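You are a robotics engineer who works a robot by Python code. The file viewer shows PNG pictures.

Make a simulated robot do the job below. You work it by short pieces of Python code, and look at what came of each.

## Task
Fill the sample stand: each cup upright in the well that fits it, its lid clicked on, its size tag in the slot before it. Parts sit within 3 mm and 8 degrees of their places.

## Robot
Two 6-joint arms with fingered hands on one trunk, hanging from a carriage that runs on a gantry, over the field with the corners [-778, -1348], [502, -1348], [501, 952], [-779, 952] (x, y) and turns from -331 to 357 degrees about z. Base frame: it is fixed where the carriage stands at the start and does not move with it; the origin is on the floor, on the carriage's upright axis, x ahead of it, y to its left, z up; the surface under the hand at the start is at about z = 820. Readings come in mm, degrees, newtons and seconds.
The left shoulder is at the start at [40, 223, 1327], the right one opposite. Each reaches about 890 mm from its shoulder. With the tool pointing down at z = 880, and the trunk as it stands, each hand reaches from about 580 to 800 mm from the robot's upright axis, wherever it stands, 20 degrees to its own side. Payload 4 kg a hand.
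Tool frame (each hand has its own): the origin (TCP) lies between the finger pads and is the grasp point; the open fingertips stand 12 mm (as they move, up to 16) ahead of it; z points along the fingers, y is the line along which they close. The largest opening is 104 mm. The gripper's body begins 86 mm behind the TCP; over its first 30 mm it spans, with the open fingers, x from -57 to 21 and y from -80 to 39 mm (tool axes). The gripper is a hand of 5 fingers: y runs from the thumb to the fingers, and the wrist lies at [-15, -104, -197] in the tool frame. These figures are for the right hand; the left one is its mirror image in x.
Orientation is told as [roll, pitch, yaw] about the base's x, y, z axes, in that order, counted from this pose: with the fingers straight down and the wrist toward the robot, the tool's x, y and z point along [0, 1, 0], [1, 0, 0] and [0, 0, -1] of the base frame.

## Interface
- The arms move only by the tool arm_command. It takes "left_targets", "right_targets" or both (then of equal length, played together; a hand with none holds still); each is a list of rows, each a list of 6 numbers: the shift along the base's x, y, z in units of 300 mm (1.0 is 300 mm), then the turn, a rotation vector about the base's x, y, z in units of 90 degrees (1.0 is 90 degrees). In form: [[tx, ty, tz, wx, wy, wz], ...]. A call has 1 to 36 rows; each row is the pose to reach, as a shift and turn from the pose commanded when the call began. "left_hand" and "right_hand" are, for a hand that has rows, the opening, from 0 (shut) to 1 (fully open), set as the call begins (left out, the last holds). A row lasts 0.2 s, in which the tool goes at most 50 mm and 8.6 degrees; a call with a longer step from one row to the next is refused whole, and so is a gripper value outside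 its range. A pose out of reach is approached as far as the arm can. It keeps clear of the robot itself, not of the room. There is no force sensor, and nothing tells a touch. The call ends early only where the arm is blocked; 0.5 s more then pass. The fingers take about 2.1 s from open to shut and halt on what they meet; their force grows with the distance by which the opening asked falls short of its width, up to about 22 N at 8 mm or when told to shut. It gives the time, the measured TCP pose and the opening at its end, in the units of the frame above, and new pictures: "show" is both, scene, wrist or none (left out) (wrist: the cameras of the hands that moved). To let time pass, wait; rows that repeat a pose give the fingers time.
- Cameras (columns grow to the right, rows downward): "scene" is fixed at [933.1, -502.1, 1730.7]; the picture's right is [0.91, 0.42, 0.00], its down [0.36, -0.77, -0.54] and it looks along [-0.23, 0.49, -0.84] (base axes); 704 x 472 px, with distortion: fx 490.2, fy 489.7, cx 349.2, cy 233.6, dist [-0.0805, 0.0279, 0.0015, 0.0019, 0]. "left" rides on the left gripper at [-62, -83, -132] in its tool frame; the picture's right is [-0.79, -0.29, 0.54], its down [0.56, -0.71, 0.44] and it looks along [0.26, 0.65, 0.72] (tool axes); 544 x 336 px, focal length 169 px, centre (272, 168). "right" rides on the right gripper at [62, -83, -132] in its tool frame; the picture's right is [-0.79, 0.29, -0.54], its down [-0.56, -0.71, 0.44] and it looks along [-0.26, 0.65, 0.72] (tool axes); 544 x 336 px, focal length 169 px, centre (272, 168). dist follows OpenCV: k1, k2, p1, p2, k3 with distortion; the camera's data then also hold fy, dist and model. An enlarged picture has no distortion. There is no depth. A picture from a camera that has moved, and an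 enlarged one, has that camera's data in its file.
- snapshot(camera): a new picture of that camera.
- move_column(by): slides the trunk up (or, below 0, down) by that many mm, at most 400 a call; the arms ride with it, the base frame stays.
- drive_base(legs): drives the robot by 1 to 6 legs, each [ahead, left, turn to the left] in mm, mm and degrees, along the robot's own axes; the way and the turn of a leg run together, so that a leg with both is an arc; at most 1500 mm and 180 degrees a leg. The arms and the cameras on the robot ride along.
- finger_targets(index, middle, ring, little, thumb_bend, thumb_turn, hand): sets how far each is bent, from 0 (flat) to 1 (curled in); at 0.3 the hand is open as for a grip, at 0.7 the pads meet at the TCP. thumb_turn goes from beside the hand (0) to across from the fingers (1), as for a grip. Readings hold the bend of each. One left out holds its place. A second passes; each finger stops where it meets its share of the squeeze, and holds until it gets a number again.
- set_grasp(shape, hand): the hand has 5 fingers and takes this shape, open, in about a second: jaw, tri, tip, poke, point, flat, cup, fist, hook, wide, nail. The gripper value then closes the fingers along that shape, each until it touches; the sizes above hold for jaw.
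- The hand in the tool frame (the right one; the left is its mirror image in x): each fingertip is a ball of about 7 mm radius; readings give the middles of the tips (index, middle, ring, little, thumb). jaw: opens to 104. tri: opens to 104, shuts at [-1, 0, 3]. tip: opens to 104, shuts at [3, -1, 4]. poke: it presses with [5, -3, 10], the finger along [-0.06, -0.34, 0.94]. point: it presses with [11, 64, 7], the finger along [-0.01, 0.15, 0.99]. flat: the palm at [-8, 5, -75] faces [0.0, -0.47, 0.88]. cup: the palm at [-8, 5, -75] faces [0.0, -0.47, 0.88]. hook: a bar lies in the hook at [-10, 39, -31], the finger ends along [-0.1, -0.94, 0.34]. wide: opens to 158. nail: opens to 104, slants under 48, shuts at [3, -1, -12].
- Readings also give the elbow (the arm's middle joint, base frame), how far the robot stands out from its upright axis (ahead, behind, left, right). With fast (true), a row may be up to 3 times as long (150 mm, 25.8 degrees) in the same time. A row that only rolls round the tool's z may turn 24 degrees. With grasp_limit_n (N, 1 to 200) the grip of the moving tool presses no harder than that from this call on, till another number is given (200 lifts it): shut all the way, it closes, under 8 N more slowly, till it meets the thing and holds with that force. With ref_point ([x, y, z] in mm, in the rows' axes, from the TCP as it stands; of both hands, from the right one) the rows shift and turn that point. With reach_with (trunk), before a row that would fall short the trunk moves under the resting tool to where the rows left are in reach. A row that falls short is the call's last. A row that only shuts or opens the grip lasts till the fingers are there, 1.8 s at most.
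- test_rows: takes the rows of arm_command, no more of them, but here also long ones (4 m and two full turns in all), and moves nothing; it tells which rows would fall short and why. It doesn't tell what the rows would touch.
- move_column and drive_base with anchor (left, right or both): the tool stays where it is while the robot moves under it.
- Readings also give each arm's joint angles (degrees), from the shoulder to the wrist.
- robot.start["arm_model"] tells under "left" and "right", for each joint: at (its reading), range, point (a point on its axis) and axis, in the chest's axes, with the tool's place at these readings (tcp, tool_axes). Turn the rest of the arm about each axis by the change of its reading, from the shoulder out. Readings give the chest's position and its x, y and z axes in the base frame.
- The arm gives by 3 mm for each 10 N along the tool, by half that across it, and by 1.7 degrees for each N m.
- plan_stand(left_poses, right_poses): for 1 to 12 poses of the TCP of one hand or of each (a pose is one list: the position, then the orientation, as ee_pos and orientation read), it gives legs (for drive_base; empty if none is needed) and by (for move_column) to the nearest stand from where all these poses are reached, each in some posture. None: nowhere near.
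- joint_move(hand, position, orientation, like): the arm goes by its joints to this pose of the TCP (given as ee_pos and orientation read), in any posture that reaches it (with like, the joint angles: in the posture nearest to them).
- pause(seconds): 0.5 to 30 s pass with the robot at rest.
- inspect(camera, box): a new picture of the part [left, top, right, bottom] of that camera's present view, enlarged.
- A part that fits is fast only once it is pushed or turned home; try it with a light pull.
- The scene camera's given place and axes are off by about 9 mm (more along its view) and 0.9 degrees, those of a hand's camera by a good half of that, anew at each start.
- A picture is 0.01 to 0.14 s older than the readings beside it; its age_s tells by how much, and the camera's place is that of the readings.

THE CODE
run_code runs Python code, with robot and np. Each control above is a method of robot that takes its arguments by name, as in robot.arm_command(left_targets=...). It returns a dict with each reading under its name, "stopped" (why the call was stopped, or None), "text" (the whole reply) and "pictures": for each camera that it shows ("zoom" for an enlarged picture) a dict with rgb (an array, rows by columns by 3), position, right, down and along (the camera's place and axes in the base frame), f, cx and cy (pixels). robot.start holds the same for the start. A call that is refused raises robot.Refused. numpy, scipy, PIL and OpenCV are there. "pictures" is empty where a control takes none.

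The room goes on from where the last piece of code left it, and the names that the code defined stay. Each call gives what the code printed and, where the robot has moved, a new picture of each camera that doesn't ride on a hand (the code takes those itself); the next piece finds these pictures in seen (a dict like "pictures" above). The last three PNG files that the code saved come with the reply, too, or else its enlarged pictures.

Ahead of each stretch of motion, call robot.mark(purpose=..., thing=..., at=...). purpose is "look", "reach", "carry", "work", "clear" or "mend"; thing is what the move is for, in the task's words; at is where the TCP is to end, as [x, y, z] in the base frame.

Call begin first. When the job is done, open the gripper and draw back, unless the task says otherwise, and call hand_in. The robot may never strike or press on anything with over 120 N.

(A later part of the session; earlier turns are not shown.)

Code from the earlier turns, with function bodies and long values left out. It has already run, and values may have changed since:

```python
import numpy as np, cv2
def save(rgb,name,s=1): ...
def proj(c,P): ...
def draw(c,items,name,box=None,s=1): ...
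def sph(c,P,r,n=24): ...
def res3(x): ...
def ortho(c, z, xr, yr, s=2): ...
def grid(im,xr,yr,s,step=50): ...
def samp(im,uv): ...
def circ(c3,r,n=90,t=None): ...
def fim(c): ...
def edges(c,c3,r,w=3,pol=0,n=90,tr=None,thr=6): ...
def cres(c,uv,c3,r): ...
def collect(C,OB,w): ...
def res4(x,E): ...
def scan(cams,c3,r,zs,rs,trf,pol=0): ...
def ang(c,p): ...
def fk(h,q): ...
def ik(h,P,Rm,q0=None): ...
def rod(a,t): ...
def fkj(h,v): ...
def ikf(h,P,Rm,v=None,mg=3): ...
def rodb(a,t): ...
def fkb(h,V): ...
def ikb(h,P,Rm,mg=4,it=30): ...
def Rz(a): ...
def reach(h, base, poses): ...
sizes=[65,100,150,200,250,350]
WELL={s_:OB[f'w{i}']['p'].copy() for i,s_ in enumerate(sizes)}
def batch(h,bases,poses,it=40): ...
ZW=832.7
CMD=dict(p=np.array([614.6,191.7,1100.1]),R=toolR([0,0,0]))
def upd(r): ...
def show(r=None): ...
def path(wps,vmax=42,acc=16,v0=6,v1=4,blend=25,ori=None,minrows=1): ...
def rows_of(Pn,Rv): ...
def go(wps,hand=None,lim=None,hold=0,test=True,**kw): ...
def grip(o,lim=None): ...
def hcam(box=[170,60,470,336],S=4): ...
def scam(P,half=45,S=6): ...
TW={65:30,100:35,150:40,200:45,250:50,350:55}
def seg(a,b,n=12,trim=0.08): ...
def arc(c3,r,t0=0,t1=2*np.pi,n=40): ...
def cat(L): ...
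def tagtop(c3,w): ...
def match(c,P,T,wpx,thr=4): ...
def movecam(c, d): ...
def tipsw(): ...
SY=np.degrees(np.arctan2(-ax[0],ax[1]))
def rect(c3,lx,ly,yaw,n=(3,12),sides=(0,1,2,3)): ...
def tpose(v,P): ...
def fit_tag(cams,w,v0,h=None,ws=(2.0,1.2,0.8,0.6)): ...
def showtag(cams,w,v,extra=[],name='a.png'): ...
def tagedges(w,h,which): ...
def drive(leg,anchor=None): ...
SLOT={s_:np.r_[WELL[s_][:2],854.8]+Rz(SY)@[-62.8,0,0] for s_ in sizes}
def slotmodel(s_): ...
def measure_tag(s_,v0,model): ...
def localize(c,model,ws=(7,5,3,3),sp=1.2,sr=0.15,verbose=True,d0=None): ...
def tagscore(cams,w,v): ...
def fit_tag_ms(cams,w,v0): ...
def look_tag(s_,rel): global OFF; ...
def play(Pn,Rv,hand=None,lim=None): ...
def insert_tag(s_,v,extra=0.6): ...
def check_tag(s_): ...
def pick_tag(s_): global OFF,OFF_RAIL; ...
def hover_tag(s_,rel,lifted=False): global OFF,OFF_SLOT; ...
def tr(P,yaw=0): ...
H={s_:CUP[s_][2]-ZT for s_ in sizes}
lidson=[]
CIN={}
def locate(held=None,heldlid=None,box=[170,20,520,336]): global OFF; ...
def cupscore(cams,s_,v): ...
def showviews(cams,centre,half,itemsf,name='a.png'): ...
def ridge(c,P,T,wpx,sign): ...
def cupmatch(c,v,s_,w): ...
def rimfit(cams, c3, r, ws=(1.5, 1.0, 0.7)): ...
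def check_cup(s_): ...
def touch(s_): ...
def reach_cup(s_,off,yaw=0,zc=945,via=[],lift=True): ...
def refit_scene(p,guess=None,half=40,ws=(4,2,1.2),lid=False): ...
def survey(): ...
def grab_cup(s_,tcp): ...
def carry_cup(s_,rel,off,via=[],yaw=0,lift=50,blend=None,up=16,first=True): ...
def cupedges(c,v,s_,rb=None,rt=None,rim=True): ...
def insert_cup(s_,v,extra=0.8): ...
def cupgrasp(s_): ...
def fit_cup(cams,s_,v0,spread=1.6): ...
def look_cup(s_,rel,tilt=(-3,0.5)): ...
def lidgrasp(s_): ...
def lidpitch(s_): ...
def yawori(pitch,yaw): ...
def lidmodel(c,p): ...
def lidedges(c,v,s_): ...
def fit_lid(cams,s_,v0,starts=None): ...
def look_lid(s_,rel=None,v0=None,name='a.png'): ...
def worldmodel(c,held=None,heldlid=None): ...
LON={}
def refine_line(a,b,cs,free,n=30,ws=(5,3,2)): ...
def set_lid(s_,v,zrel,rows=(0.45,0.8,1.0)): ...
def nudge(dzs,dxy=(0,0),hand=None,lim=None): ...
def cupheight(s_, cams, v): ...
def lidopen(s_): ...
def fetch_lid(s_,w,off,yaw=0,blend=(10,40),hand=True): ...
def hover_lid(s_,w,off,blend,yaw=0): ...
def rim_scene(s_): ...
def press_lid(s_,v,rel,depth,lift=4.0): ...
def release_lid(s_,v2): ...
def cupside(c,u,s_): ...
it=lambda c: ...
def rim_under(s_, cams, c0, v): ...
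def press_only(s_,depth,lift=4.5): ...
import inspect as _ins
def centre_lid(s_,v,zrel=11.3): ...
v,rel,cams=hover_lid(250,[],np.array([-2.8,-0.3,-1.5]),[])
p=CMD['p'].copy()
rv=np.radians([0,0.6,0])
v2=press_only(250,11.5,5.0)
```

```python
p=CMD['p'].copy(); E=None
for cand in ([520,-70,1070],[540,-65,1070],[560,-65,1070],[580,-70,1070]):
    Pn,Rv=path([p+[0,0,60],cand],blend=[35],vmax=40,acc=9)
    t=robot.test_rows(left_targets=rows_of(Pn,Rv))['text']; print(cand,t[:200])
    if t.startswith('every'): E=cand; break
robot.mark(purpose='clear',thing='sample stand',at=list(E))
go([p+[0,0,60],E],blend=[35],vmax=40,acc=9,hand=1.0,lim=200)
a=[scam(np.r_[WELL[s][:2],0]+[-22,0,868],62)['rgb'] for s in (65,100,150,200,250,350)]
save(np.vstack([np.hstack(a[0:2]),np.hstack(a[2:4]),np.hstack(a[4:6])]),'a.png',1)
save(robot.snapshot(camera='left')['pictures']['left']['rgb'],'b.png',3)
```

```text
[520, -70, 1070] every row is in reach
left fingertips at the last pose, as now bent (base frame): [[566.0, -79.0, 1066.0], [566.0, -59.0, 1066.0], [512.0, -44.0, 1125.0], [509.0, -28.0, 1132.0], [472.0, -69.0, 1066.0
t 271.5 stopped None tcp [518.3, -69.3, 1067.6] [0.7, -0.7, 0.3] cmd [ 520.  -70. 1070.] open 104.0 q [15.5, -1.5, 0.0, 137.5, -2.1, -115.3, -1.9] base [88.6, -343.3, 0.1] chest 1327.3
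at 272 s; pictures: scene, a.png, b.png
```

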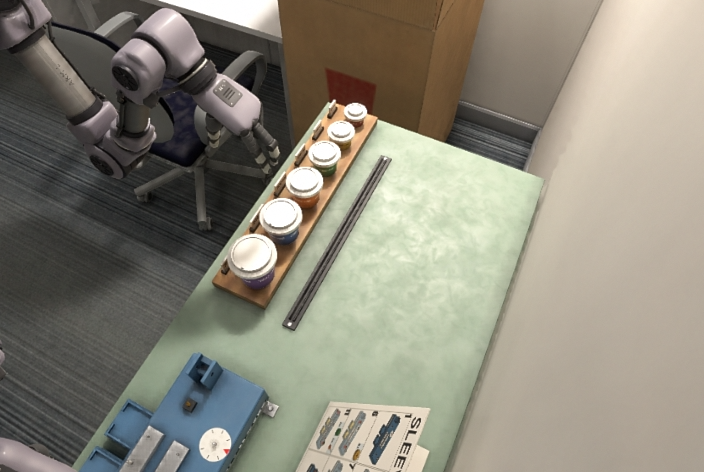

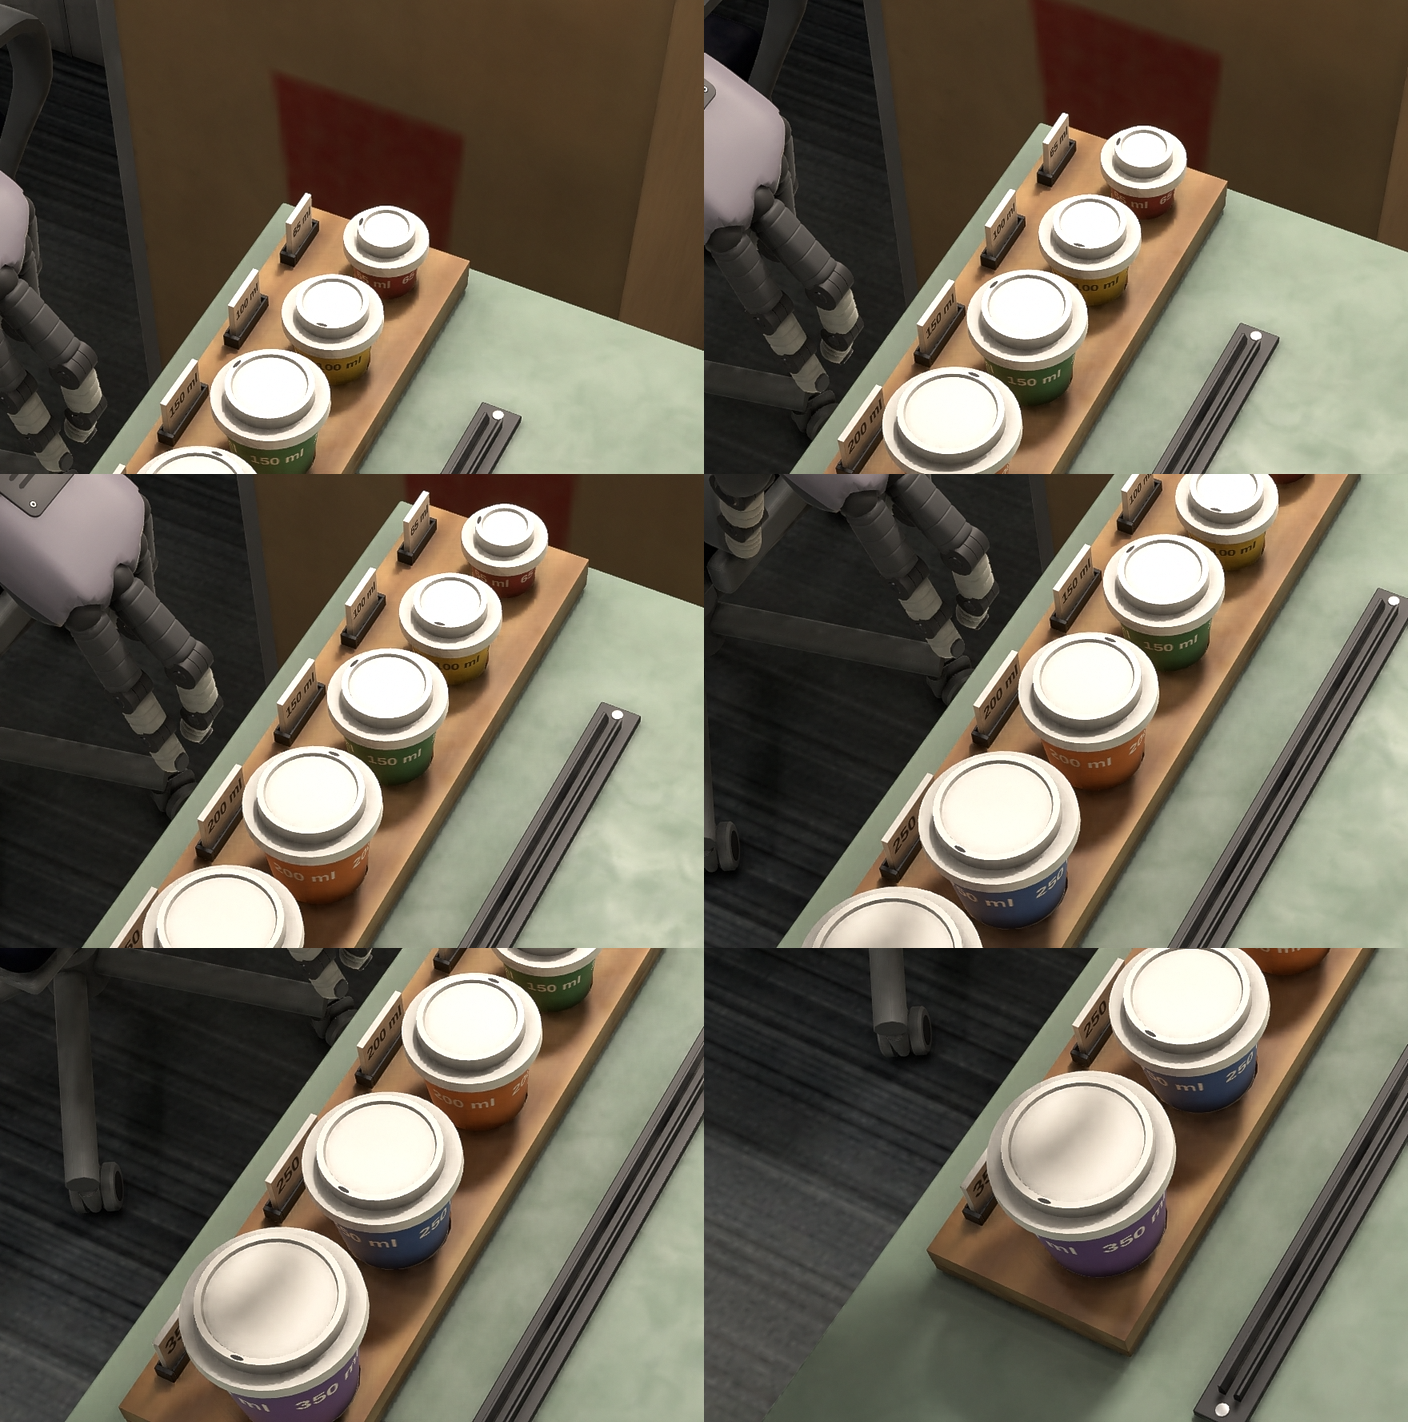

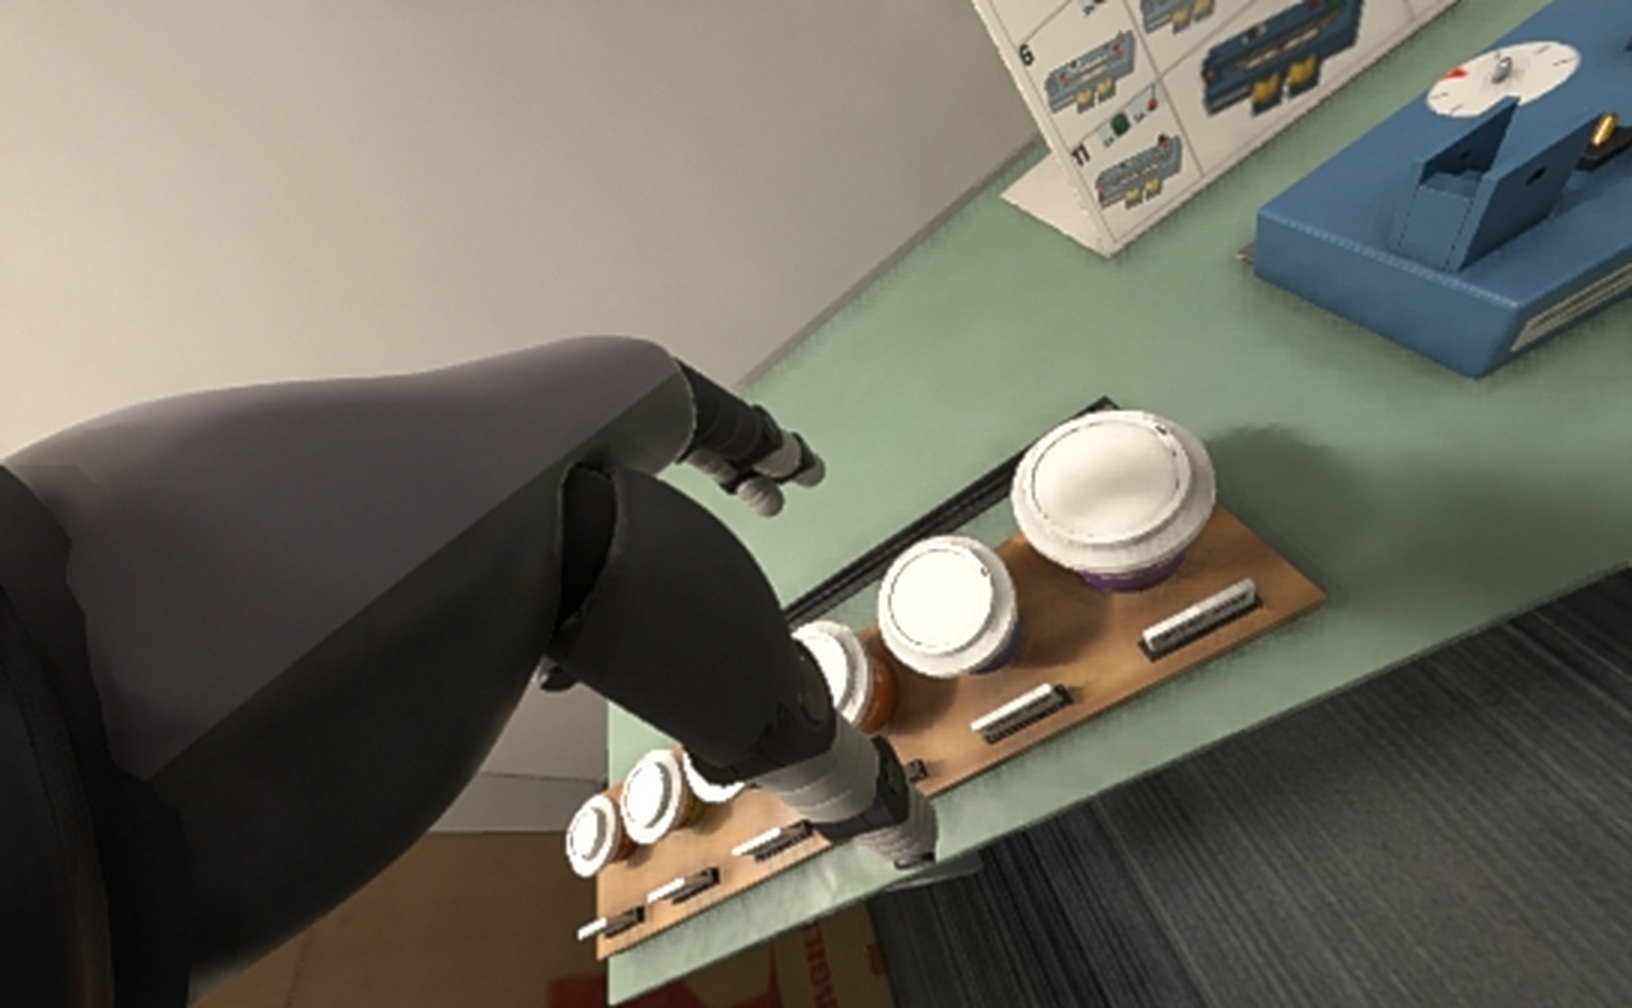

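```python
import types
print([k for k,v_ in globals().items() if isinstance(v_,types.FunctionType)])
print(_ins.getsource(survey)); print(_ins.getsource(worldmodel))
for s in (65,100,150,200,250,350):
    pp,q_=refit_scene(np.r_[LON[s][:2],ZW+H[s]+2.3,LON[s][3]],ws=(1.5,1.0)); print(s,'off well',(pp[:2]-WELL[s][:2]).round(1),round(q_,2))
```

```text
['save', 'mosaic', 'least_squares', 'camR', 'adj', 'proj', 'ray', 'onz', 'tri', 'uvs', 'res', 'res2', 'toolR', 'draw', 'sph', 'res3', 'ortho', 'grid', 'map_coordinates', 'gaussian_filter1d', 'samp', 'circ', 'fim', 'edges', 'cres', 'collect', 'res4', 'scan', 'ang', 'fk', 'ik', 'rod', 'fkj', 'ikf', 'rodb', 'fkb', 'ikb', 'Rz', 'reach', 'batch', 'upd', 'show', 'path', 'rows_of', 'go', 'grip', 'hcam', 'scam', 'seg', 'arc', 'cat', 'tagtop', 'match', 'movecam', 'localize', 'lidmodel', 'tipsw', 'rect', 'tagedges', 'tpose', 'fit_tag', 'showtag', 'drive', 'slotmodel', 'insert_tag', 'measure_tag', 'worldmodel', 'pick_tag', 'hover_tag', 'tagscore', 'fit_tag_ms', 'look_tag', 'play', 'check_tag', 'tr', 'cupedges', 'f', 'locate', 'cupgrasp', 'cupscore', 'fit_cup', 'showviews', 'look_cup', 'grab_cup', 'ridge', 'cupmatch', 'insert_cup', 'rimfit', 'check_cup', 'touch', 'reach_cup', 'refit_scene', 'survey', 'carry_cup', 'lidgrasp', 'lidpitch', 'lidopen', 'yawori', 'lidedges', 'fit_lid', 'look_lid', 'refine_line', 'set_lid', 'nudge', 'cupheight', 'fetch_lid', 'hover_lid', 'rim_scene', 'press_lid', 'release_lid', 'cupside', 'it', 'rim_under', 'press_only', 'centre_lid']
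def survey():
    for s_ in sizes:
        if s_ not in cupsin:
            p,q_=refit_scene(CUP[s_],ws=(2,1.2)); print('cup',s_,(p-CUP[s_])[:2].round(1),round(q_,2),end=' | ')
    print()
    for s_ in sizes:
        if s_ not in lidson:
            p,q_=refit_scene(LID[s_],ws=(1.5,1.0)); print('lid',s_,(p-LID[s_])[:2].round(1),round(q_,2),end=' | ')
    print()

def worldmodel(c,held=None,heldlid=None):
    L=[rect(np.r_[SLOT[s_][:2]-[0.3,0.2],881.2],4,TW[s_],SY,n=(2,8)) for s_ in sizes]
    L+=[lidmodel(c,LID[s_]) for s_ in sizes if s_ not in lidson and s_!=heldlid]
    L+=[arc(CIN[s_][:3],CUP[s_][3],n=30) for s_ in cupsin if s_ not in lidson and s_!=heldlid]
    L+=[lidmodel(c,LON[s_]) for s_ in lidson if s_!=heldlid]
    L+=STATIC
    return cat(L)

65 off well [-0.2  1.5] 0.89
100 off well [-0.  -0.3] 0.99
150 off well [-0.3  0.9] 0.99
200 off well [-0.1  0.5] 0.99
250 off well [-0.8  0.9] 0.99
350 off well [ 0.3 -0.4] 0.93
at 272 s; pictures: 2345_zoom.png, 2346_zoom.png, 2347_zoom.png
```

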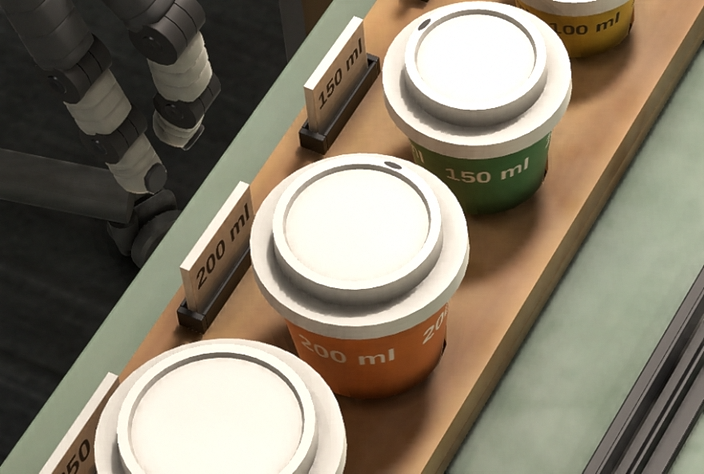

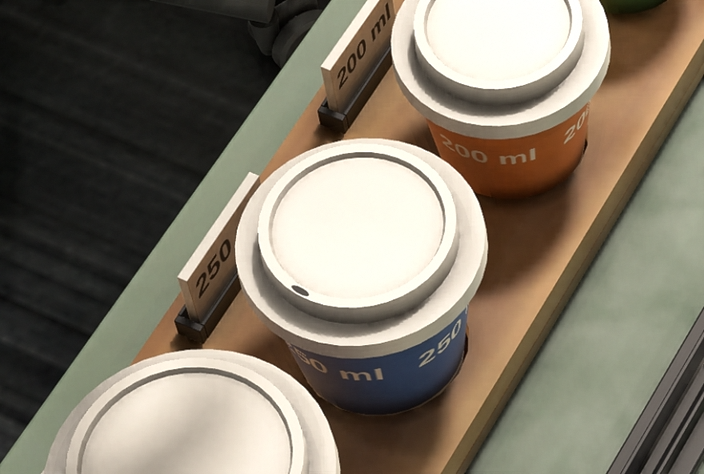

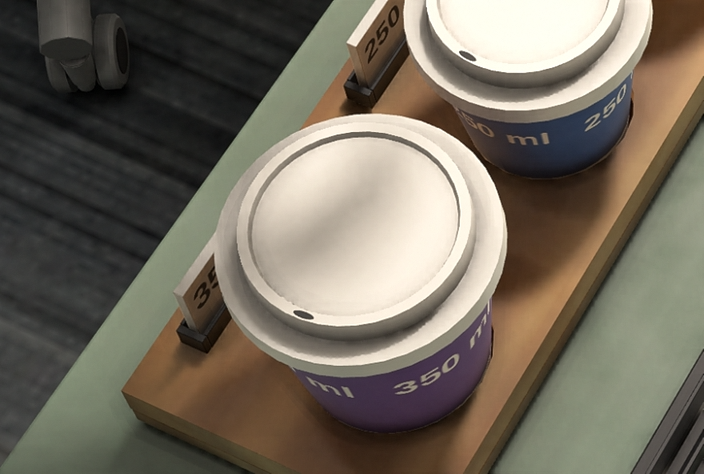

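```python
from PIL import Image, ImageDraw
tiles=[]
for s in sizes:
    c=scam(np.r_[SLOT[s][:2],868],22); im=Image.fromarray(c['rgb']); d=ImageDraw.Draw(im)
    P_=rect(np.r_[SLOT[s][:2]-[0.3,0.2],881.2],4,TW[s],SY,n=(3,12))[0]
    for x,y in proj(c,P_): d.ellipse([x-1.2,y-1.2,x+1.2,y+1.2],fill=(255,0,0))
    tiles.append(np.array(im)[:,120:590])
save(np.vstack([np.hstack(tiles[:3]),np.hstack(tiles[3:])]),'a.png',1)
```

```text
at 272 s; pictures: a.png
```

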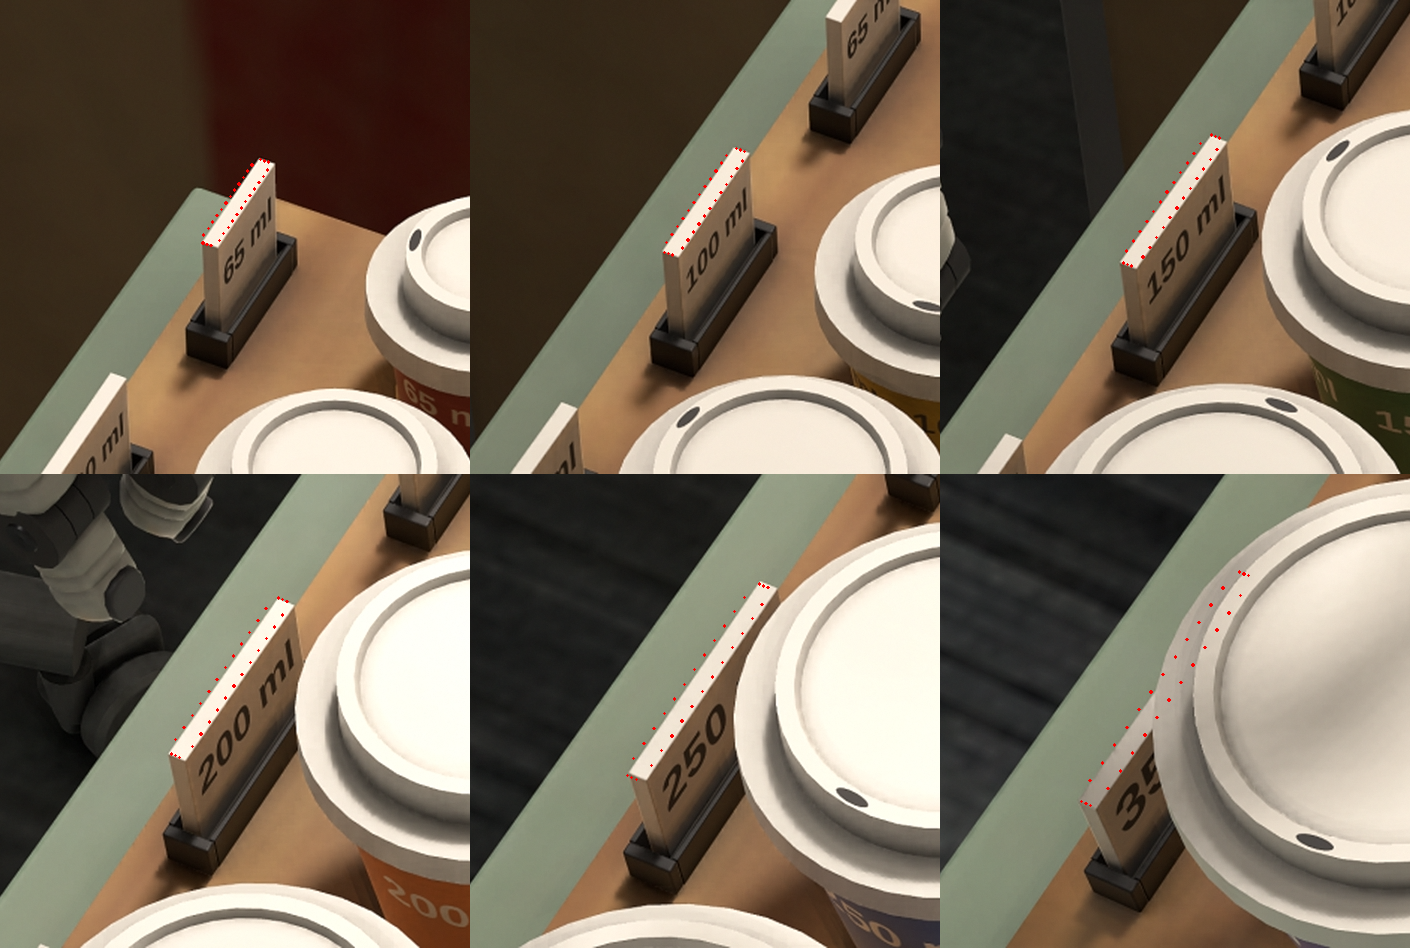

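Request:
hand_in()

```text
Handed in.
```

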